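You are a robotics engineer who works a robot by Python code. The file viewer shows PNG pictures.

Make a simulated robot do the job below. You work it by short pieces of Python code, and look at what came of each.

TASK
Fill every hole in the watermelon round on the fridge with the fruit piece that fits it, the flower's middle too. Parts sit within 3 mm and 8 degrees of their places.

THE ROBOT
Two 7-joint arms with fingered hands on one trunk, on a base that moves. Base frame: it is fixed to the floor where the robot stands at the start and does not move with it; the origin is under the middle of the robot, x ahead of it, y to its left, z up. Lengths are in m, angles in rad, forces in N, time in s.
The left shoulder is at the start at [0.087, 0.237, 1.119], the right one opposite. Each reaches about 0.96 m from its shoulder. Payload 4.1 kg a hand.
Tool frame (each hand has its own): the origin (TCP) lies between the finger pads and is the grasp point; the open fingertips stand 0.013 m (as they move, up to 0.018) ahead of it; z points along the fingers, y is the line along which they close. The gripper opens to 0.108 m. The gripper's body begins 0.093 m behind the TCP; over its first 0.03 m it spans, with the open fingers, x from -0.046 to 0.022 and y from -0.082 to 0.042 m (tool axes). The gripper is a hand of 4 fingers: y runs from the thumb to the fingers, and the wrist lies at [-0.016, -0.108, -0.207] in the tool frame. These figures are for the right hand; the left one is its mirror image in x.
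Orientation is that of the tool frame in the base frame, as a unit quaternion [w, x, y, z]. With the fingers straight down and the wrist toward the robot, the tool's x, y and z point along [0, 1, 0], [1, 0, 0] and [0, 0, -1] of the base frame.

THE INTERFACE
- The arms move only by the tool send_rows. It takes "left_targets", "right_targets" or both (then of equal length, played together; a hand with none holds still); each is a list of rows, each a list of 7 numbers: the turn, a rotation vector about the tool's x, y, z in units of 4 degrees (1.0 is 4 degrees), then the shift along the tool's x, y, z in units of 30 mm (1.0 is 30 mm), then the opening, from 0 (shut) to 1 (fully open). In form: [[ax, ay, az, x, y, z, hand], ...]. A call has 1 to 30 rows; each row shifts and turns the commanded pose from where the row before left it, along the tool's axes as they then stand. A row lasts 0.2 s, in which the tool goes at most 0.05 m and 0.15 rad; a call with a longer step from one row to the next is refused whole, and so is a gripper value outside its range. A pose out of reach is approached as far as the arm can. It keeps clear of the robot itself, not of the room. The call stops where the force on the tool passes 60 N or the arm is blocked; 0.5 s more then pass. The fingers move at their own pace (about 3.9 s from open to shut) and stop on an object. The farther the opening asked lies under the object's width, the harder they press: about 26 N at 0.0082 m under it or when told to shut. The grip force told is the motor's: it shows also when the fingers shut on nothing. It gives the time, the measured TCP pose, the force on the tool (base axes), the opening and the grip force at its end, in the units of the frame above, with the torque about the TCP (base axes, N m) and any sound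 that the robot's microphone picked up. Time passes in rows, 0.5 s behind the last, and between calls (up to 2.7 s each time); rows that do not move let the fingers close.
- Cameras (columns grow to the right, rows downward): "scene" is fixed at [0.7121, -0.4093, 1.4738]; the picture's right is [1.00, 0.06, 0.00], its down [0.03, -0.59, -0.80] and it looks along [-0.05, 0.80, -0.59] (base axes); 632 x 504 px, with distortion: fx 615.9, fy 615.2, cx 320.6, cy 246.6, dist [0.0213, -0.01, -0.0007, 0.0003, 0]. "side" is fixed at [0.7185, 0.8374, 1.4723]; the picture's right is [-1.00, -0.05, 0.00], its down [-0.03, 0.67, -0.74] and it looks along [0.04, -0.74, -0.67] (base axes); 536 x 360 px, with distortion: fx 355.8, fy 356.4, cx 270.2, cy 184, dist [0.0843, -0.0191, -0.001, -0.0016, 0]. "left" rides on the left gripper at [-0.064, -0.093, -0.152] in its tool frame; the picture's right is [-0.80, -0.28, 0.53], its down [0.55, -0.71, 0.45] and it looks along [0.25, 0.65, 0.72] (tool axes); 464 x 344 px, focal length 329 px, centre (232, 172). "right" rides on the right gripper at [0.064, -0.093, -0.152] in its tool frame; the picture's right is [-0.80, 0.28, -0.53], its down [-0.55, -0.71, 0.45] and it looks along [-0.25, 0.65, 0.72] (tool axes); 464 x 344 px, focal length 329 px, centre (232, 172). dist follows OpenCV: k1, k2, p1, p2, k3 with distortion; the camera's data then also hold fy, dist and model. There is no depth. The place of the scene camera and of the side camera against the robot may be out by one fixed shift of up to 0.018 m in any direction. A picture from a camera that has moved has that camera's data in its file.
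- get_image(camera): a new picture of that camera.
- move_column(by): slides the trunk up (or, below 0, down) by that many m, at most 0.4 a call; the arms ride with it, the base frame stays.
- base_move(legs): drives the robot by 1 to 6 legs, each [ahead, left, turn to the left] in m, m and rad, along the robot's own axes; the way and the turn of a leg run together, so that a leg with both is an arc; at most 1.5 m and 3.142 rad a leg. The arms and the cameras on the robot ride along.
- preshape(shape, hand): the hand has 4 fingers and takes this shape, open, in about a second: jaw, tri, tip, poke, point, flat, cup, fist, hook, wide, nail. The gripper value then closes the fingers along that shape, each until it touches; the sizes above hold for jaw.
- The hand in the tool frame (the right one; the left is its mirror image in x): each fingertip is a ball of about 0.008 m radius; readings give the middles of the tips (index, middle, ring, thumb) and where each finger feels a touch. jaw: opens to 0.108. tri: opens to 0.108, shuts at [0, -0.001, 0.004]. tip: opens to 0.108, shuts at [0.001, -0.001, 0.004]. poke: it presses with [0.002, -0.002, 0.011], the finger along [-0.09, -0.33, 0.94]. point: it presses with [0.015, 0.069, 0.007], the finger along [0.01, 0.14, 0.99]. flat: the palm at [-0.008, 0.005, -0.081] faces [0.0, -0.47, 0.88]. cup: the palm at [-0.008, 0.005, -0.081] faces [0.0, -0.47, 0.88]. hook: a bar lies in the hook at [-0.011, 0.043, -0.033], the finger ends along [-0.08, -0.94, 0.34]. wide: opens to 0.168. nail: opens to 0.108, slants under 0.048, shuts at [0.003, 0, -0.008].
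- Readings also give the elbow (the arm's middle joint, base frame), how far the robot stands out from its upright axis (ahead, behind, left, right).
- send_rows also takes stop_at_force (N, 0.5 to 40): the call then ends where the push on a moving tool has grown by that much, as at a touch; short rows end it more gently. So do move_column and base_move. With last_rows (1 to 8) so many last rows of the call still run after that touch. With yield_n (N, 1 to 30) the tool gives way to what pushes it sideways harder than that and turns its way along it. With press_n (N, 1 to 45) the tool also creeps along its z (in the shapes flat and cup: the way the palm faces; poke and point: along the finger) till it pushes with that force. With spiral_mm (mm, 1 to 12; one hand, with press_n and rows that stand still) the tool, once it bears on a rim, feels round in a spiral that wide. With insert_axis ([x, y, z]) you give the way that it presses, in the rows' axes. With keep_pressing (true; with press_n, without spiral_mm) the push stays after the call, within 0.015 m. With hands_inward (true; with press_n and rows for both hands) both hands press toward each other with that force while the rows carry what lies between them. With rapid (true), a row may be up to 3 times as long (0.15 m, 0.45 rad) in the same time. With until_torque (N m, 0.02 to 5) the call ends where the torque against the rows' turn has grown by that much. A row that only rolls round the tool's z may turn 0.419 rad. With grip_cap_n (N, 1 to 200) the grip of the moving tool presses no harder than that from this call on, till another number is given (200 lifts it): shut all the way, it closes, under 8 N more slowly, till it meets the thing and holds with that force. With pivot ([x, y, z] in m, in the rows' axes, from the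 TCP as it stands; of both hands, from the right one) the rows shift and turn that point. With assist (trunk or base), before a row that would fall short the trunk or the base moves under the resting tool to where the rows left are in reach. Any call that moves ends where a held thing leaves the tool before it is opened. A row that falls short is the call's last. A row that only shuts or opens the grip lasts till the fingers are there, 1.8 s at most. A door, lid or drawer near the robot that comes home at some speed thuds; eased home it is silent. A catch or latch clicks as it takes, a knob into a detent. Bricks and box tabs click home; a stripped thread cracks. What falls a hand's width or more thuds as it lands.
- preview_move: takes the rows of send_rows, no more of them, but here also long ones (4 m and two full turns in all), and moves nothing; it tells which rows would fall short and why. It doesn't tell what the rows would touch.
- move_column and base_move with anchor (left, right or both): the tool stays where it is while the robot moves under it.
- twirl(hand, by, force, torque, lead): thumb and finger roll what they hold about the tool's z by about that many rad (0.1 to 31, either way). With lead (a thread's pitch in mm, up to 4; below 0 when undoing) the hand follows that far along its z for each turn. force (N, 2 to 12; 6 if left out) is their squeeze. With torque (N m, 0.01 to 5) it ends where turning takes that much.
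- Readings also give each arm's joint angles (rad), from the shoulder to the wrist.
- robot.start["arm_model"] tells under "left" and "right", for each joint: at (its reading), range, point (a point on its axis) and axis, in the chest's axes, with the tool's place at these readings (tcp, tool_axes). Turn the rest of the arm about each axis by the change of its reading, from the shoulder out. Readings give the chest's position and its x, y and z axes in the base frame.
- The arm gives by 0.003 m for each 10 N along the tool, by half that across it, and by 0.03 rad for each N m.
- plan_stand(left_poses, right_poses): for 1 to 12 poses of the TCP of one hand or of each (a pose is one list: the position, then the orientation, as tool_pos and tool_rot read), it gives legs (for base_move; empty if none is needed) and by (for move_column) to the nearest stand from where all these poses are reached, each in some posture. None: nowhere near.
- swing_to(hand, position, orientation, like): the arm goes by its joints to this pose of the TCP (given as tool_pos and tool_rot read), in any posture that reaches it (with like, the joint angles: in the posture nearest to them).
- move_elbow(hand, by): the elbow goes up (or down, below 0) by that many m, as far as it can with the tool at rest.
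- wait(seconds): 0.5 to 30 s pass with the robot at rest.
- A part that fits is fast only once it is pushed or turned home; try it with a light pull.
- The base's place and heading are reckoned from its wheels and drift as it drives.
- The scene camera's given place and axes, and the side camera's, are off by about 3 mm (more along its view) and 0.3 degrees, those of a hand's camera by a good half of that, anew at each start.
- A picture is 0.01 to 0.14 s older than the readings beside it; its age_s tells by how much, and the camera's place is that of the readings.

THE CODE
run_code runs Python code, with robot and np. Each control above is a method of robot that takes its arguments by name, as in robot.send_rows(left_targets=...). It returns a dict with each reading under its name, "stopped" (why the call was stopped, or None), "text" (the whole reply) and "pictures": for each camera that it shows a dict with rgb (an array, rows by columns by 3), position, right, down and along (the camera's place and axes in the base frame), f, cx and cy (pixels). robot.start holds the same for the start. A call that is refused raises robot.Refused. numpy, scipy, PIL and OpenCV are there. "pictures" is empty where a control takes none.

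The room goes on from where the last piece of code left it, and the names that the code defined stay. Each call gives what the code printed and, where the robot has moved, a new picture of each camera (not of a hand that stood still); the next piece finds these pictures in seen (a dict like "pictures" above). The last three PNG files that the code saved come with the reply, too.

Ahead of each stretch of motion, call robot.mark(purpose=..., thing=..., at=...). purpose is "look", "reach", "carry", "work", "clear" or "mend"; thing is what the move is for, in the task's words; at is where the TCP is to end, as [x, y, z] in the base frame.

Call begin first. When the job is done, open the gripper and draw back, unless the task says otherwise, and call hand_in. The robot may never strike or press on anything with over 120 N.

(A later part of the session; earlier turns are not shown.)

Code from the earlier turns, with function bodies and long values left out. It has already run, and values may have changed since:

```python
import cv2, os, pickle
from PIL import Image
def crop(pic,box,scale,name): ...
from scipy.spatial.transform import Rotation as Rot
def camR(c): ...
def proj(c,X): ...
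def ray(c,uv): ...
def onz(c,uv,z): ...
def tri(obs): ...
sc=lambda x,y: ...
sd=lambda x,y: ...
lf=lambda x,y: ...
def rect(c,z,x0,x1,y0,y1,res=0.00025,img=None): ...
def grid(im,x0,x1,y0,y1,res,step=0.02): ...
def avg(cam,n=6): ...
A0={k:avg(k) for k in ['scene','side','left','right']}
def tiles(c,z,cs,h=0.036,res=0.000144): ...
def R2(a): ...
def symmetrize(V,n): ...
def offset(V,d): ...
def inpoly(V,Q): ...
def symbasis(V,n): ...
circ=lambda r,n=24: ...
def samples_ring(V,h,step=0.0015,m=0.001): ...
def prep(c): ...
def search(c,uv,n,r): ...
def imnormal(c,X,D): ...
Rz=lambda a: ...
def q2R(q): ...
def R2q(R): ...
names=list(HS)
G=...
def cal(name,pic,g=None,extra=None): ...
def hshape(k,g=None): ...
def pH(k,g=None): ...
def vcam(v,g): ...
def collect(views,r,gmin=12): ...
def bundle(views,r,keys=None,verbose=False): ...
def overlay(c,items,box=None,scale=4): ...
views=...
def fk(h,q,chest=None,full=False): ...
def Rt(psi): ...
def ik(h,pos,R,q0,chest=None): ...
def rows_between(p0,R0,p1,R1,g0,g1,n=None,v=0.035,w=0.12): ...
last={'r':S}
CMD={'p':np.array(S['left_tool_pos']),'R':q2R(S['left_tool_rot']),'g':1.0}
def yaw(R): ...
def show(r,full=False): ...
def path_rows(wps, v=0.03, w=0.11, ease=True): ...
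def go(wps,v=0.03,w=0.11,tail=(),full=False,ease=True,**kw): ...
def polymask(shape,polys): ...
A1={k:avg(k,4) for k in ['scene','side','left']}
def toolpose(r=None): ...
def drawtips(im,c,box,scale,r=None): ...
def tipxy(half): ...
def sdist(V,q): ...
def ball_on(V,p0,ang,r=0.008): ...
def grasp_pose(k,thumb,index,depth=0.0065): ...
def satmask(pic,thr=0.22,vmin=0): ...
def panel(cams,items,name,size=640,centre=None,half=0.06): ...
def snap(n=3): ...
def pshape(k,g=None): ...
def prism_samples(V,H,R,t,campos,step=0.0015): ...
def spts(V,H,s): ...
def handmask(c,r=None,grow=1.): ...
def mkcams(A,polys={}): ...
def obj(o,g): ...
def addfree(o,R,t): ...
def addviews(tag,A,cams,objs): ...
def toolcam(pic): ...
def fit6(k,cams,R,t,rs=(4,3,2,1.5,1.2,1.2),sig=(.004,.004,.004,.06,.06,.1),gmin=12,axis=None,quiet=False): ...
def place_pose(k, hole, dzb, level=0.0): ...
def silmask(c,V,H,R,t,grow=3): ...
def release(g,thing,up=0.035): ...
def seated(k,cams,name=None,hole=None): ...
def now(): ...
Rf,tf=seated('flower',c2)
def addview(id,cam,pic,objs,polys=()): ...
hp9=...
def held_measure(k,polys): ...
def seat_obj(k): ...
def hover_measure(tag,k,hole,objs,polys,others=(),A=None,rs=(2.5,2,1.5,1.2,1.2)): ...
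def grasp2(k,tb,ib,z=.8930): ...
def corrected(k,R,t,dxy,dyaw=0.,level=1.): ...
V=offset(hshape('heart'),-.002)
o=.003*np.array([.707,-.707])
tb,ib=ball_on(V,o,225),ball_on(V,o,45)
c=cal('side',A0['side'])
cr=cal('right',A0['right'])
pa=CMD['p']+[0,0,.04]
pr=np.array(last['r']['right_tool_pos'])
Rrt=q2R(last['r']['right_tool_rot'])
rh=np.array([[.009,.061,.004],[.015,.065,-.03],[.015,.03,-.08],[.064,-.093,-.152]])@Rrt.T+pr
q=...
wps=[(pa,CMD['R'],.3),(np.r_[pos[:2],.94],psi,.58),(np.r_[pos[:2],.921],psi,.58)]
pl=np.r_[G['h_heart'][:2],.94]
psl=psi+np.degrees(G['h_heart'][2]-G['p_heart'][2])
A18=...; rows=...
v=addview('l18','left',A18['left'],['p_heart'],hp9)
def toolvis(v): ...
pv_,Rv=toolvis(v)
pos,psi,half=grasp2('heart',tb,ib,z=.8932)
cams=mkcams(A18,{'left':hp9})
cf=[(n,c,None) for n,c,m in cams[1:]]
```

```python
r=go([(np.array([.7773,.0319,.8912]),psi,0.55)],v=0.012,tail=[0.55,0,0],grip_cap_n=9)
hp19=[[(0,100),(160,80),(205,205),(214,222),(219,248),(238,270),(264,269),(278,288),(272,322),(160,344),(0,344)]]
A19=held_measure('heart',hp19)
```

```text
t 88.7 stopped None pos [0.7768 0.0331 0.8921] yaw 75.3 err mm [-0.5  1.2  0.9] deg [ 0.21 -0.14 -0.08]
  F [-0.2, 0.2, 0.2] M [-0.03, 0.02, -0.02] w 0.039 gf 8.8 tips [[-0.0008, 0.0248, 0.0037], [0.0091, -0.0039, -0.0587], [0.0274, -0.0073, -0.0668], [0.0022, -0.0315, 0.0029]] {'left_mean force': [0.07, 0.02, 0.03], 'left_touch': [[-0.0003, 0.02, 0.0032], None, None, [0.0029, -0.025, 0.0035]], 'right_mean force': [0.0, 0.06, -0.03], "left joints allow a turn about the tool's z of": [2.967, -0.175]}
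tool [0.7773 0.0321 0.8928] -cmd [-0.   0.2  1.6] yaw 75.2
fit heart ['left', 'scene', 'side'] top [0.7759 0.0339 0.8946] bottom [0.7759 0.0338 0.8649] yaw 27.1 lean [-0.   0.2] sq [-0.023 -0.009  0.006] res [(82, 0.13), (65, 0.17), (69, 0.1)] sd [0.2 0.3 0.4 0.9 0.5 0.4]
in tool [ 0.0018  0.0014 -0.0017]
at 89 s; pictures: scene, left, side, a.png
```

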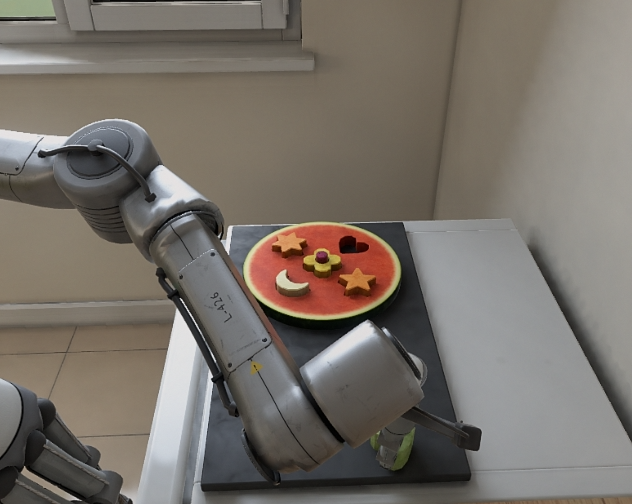

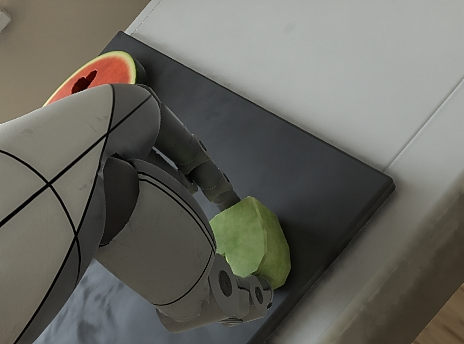

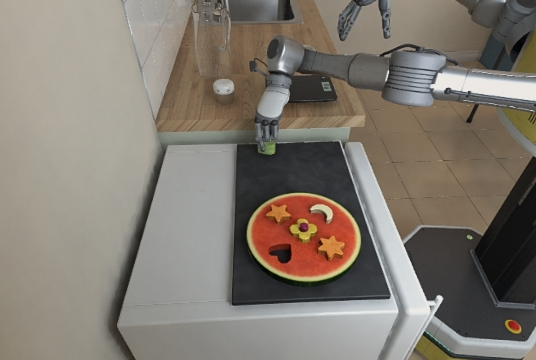

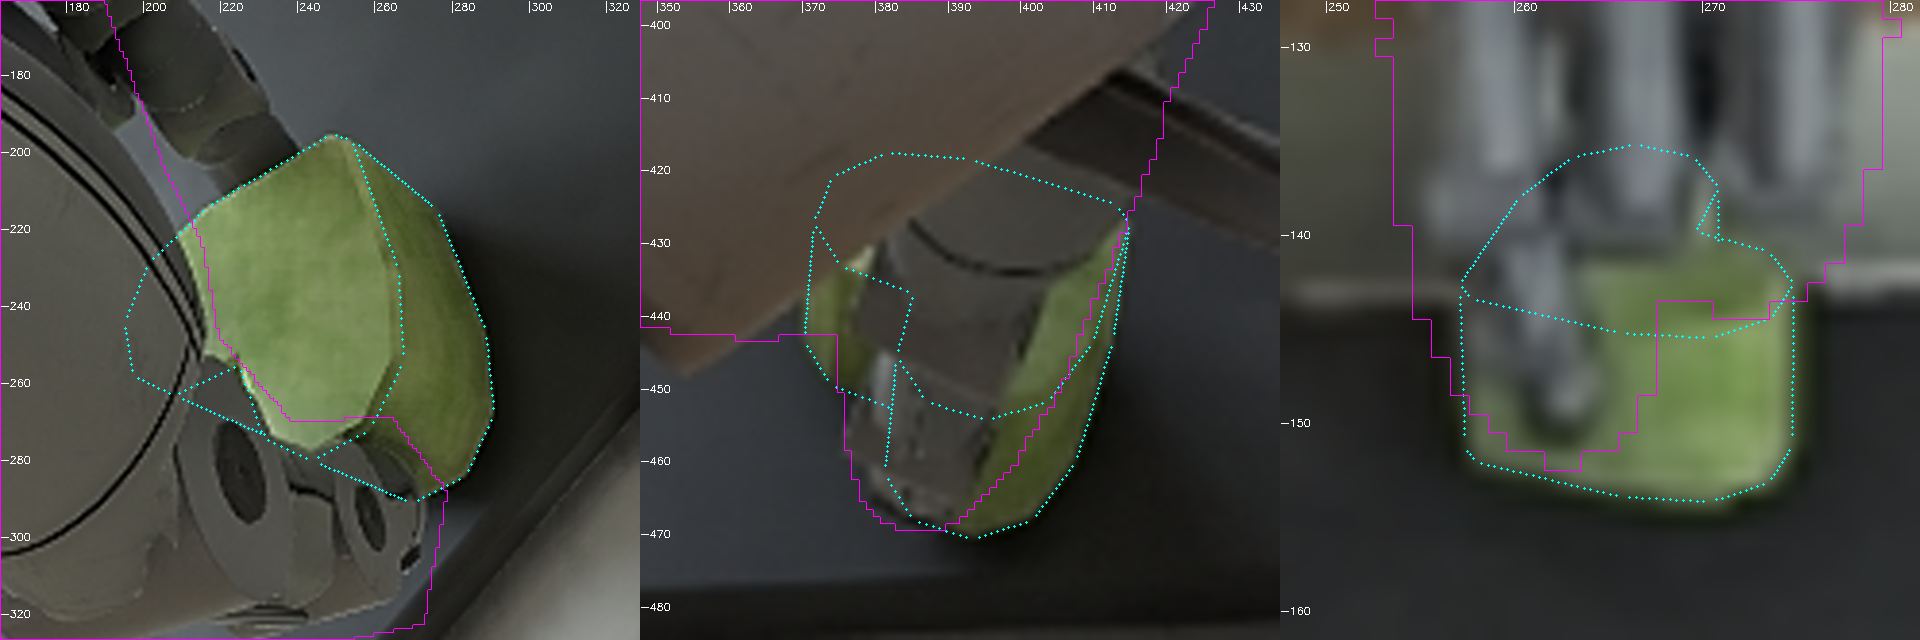

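```python
pp,Rp=place_pose('heart',G['h_heart'],0.008); print(pp,yaw(Rp)); pp+=[0,0,-.0005]
p0=CMD['p'].copy()
wps=[(p0+[0,0,.052],yaw(CMD['R'])-8,0),(np.r_[pp[:2],p0[2]+.055],yaw(Rp)+4,0),(pp,Rp,0)]
rows=path_rows(wps,.02,.115)[0]; pv=robot.preview_move(left_targets=rows)['text']; print(len(rows),pv)
if 'every row is in reach' in pv:
    robot.mark(purpose='carry',thing="heart piece",at=(pp-[0,0,.021]).tolist())
    r=go(wps,v=0.02,w=.115); print(r['left_joint angles'])
    A20,cams,R,t=hover_measure('20','heart','h_heart',['h_heart'],hp19,[seat_obj('flower'),seat_obj('peg')])
```

```text
[0.72159699 0.40142985 0.91921019] -80.9975483304215
28 every row is in reach
left fingertips at the last pose, as now bent (base frame): [[0.725, 0.377, 0.915], [0.729, 0.407, 0.978], [0.746, 0.413, 0.987], [0.719, 0.433, 0.917]]
t 95.7 stopped None pos [0.7207 0.4013 0.9203] yaw -80.8 err mm [-0.9 -0.1  1.6] deg [0.34 0.03 0.17]
  F [-0.1, -0.1, -1.1] M [-0.01, -0.02, -0.02] w 0.0398 gf 8.8 tips [[-0.0008, 0.0248, 0.0037], [0.0085, -0.003, -0.0633], [0.0268, -0.0046, -0.0714], [0.0022, -0.0315, 0.0029]] {'left_touch': [[-0.0004, 0.02, 0.0039], None, None, [0.0024, -0.0254, 0.0026]], "left joints allow a turn about the tool's z of": [0.349, -4.014]}
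[1.375, 1.112, -1.241, 1.03, 2.258, -1.379, -1.26]
view corr [-0.0003 -0.0003  0.0002 -0.0003  0.0003 -0.    ] cam [-0.0008  0.0006 -0.0002  0.0019 -0.0038  0.0016] zm [0.88319097] tool-cmd [-0.9  0.2  2.6]
fit heart ['scene', 'side'] top [0.7223 0.4002 0.9232] bottom [0.7223 0.4008 0.8935] yaw -131.4 lean [-0.2 -1.1] sq [-0.001  0.013  0.002] res [(109, 0.08), (30, 0.07)] sd [0.3 0.7 0.7 2.3 0.8 1.2]
fit heart ['left', 'scene', 'side'] top [0.723  0.4001 0.9231] bottom [0.7227 0.4005 0.8934] yaw -128.8 lean [ 0.7 -0.7] sq [-0.019 -0.008 -0.001] res [(90, 0.13), (109, 0.3), (27, 0.05)] sd [0.2 0.2 0.3 0.7 0.4 0.5]
hole [ 0.7236  0.4006 -2.2533] bottom-hole mm [-0.9 -0.1 10.2] dyaw 0.3
held [ 0.0021  0.0019 -0.0018]
at 96 s; pictures: scene, left, side, a.png
```

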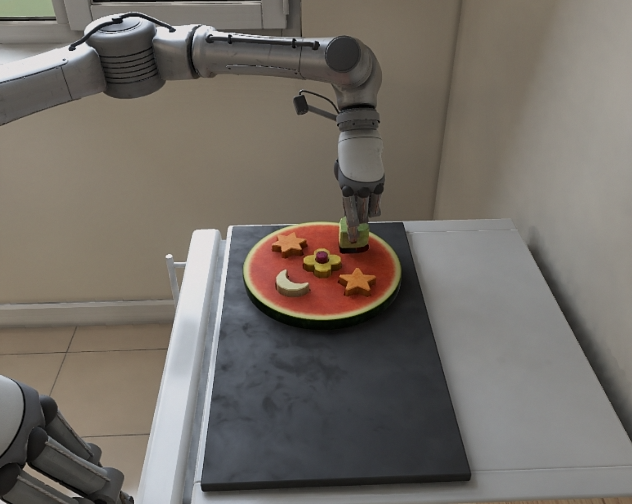

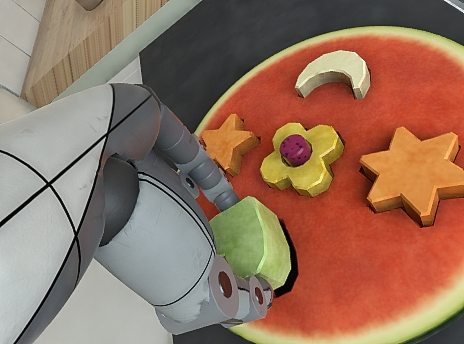

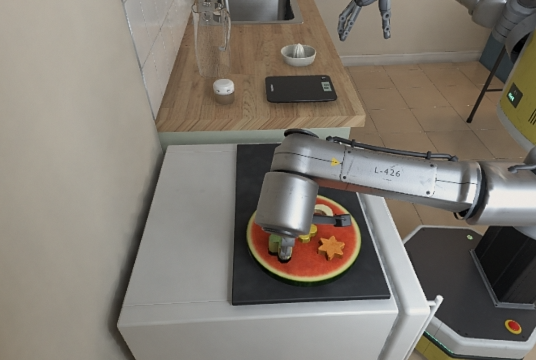

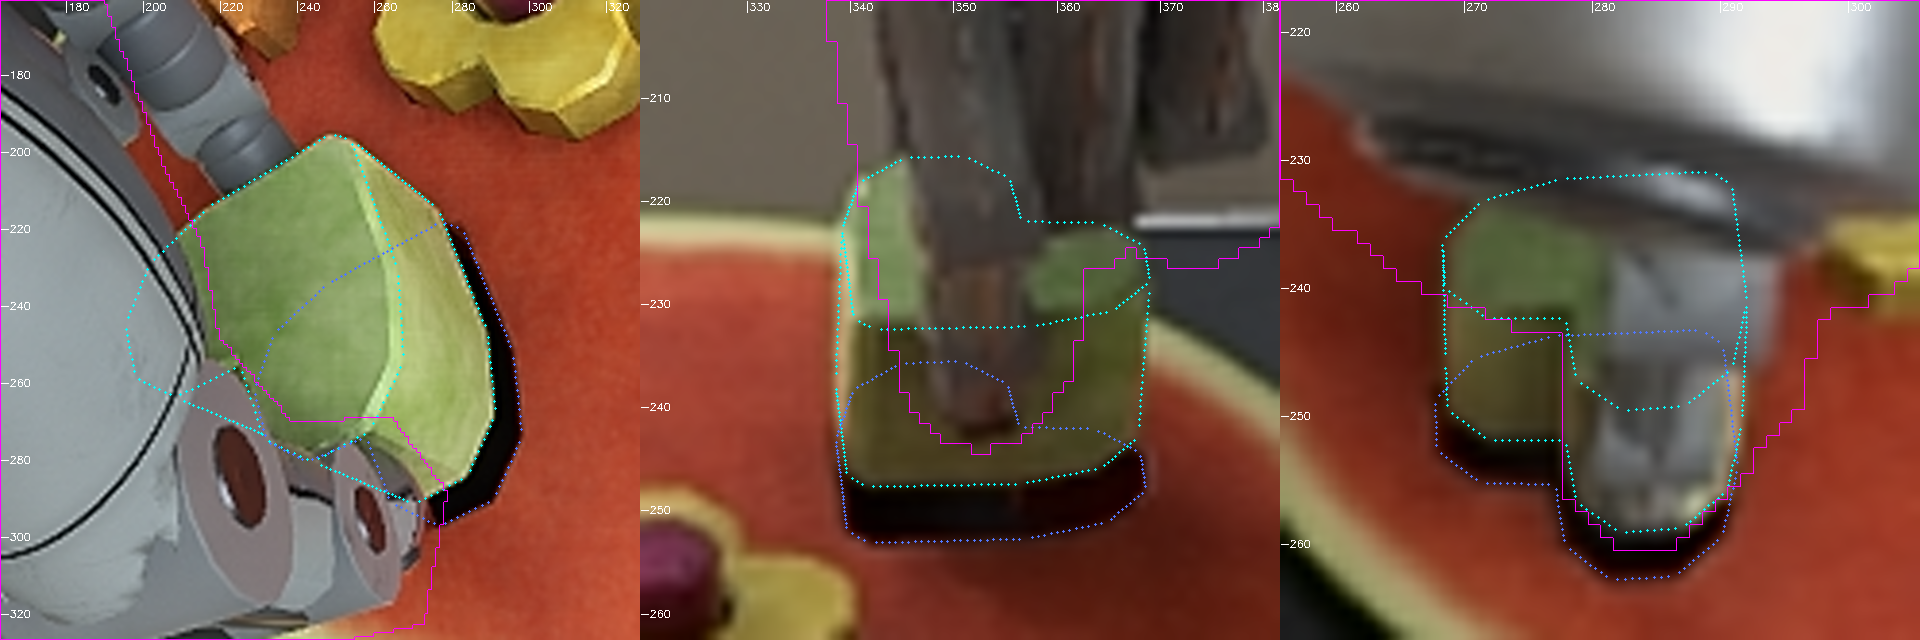

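```python
p1,R1=corrected('heart',R,t,[.0009,.0001],0.,.5)
r=go([(p1-[0,0,.003],R1,0),(p1-[0,0,.0233],R1,0)],v=0.002,w=0.02,stop_at_force=2.5)
now()
```

```text
t 99.1 stopped stopped in row 14 (left hand): the force on the tool changed by as much as was asked; the commanded pose now lies on the row's line, as far along as the tool got pos [0.7222 0.4013 0.8968] yaw -80.8 err mm [-0.1 -0.4  1.4] deg [ 0.02 -0.11  0.17]
  F [0.7, 0.6, 0.4] M [-0.02, -0.04, -0.02] w 0.0401 gf 9.0 tips [[-0.0008, 0.0248, 0.0037], [0.0085, -0.003, -0.0633], [0.0268, -0.0046, -0.0714], [0.0022, -0.0315, 0.0029]] {'left_touch': [[-0.0008, 0.0205, 0.0044], None, None, [0.0033, -0.0244, 0.0025]], "left joints allow a turn about the tool's z of": [0.349, -4.014], 'stopped in row 14 (left hand)': "the force on the tool changed by as much as was asked; the commanded pose now lies on the row's line, as far along as the tool got"}
tool [0.7229 0.4027 0.8974] -cmd [0.6 1.  2. ] yaw -80.9
at 99 s; pictures: scene, left, side
```

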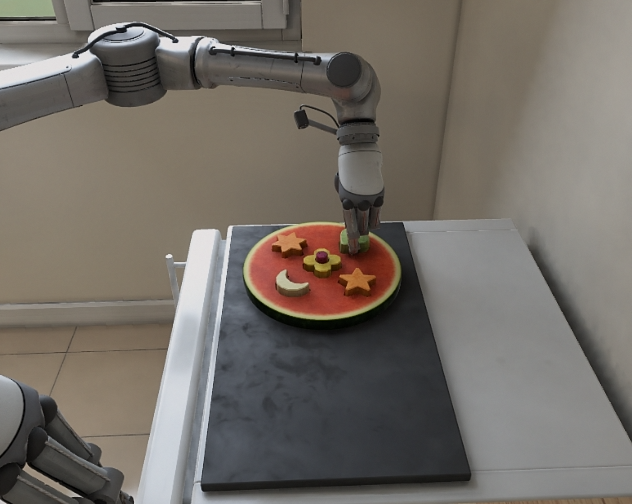

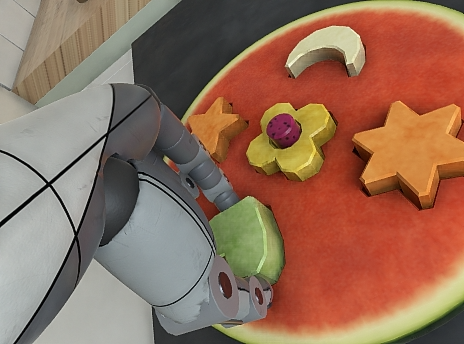

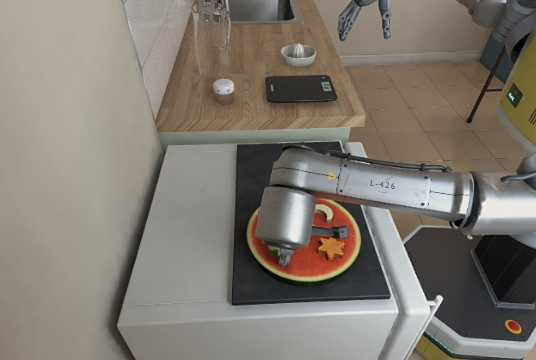

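```python
CMD['p']=CMD['p']+[0,0,.001]
release(0.5,"heart piece")
if last['r']['left_grip_width']>0.05:
    end=np.array([.58,.44,1.08])
    robot.mark(purpose='clear',thing="heart piece",at=end.tolist())
    r=go([(CMD['p']+[0,0,.05],CMD['R'],.52),(end,-45,1.)],v=0.02)
    A21=snap(5); cf=[(n,cal(n,A21[n]),None) for n in ('scene','side')]
    items=[]
    for k in names:
        R1,t1=seated(k,cf); items.append((pshape(k),.0113,R1,t1,'p'))
        if k=='flower': tf=t1
    R1,t1=seated('peg',cf,hole=np.r_[tf[:2],0]); items.append((pshape('peg'),.01,R1,t1,'p'))
    panel(cf,items,'a.png',size=800,centre=np.r_[G['h_flower'][:2],.885],half=.13)
    Image.fromarray(np.hstack([cv2.resize(a['scene']['rgb'][210:340,230:415],None,fx=4,fy=4,interpolation=cv2.INTER_CUBIC) for a in (A0,A21)])).save('b.png')
```

```text
t 100.6 stopped None pos [0.7221 0.4012 0.8967] yaw -80.8 err mm [-0.2 -0.5  0.3] deg [ 0.14 -0.1   0.17]
  F [-0.4, 0.3, 0.3] M [0.0, 0.0, 0.0] w 0.0595 gf 7.5 tips [[-0.0003, 0.0371, 0.0038], [0.0092, -0.0035, -0.0521], [0.0268, -0.0071, -0.0607], [0.003, -0.0366, 0.0029]] {'left_mean force': [-0.03, 0.25, 0.46], 'right_mean force': [0.13, -0.28, -0.09], "left joints allow a turn about the tool's z of": [0.349, -4.014]}
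t 103.9 stopped None pos [0.5795 0.4402 1.0826] yaw -44.7 err mm [-0.5  0.2  2.6] deg [ 0.13 -0.32  0.28]
  F [0.5, 0.3, 0.5] M [-0.03, -0.03, 0.0] w 0.1028 gf 0.1 tips [[-0.0009, 0.0597, 0.0037], [0.0094, -0.0041, -0.0511], [0.0275, -0.0086, -0.0608], [0.0071, -0.0609, 0.0021]] {"left joints allow a turn about the tool's z of": [2.618, -3.491]}
seated star6 off mm [-1.  -0.2 -0.1] dyaw 0.0 lean [-0.6  0.2]
seated heart off mm [-0.2 -1.4  0.1] dyaw -0.5 lean [-0.4 -0. ]
seated flower off mm [ 0.3  0.2 -0. ] dyaw -0.4 lean [-0.3 -0.5]
seated moon off mm [ 0.1  0.1 -0. ] dyaw 0.7 lean [-0.7 -0.5]
seated star5 off mm [ 0.7  0.  -0. ] dyaw 0.0 lean [-0.4 -0.3]
seated peg off mm [-0.3  0.5 -0.7] dyaw -0.3 lean [ 0.7 -0. ]
at 104 s; pictures: scene, left, side, a.png, b.png
```

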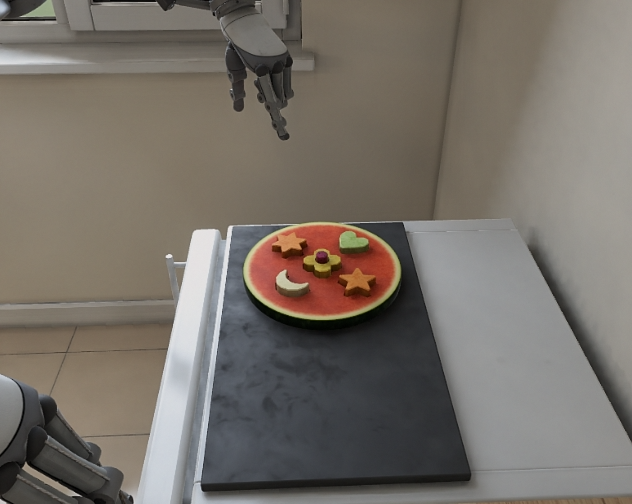

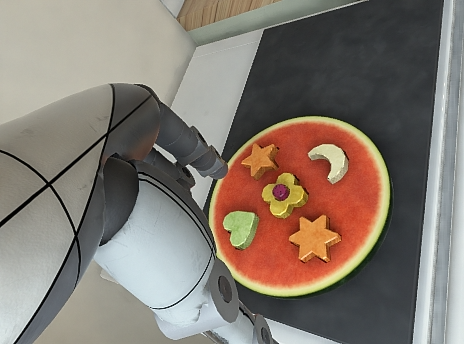

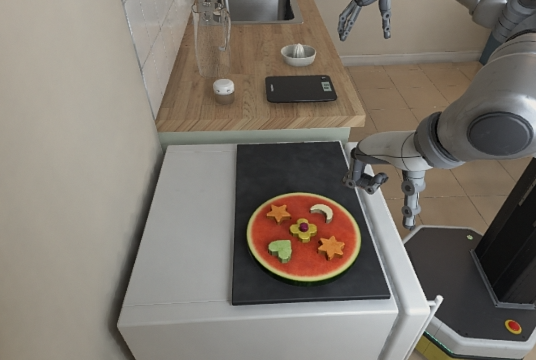

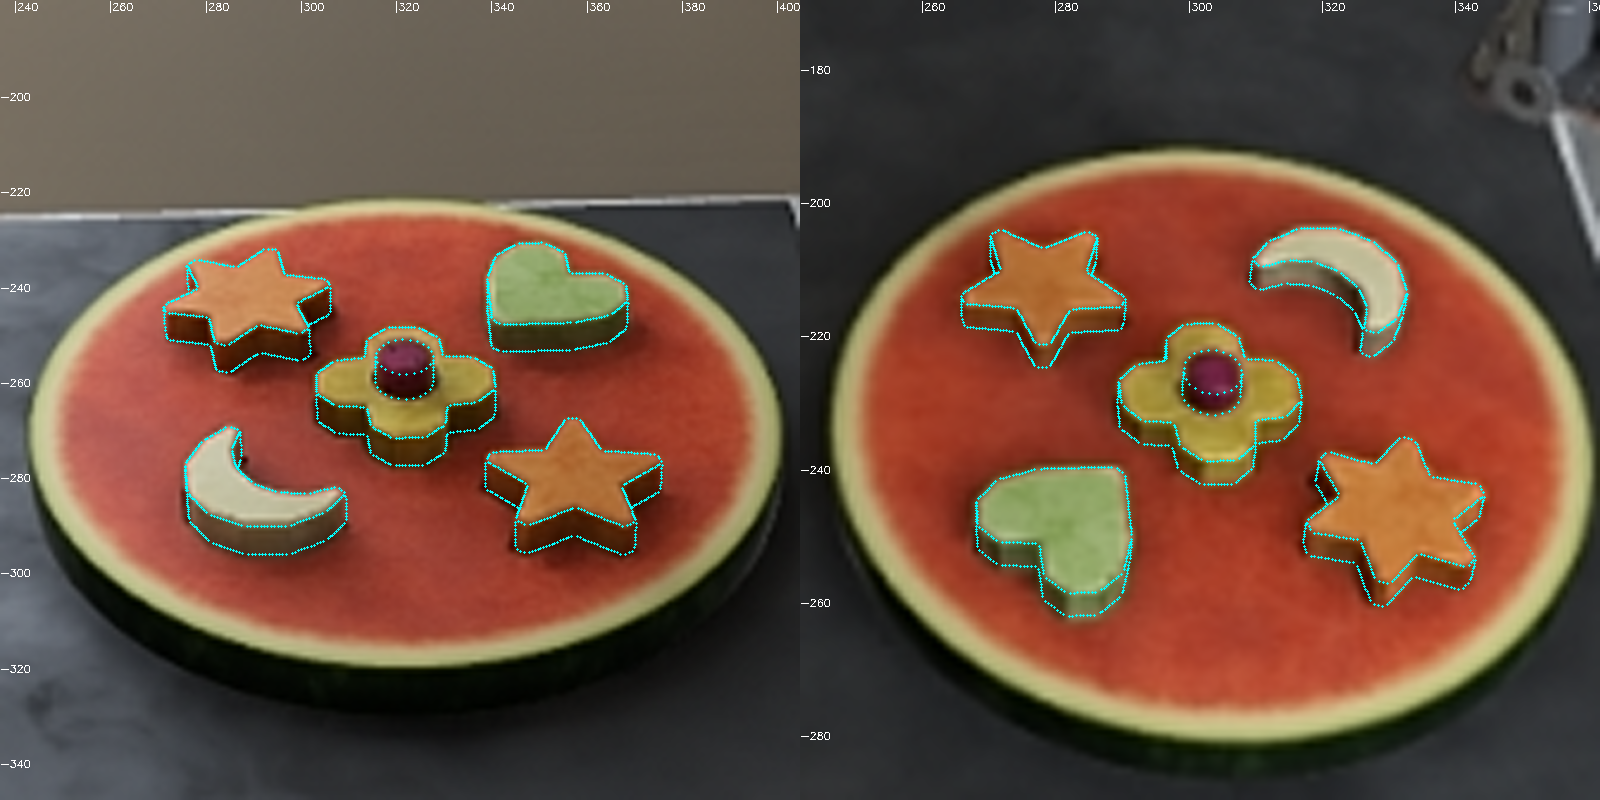

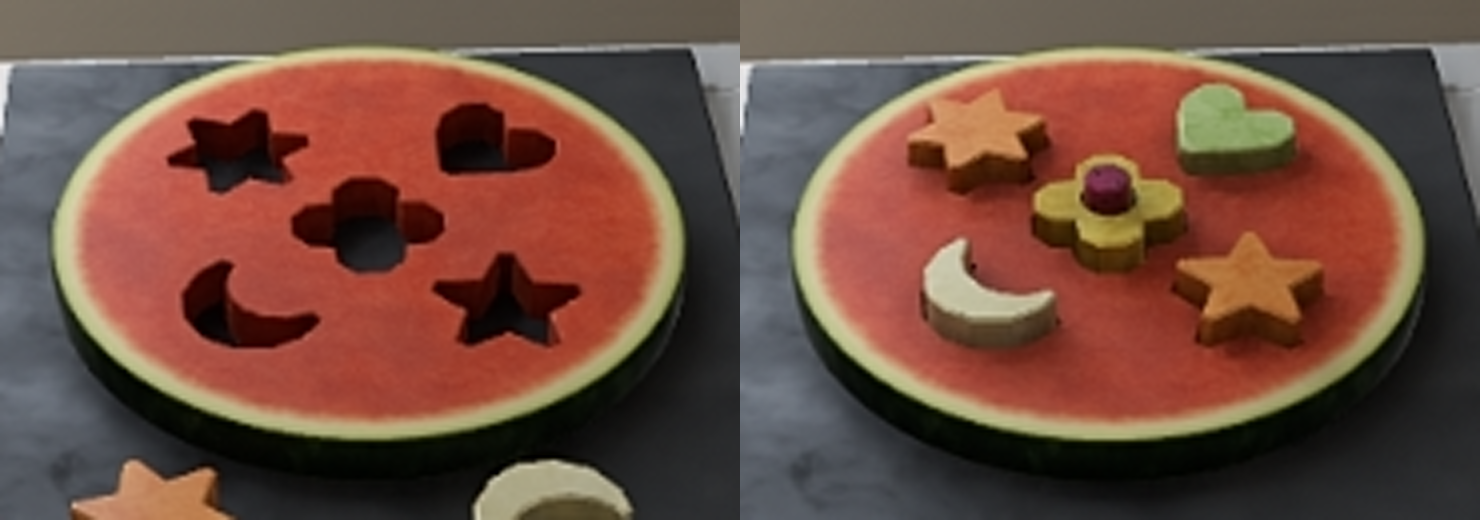

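Request:
hand_in()

```text
Handed in.
```

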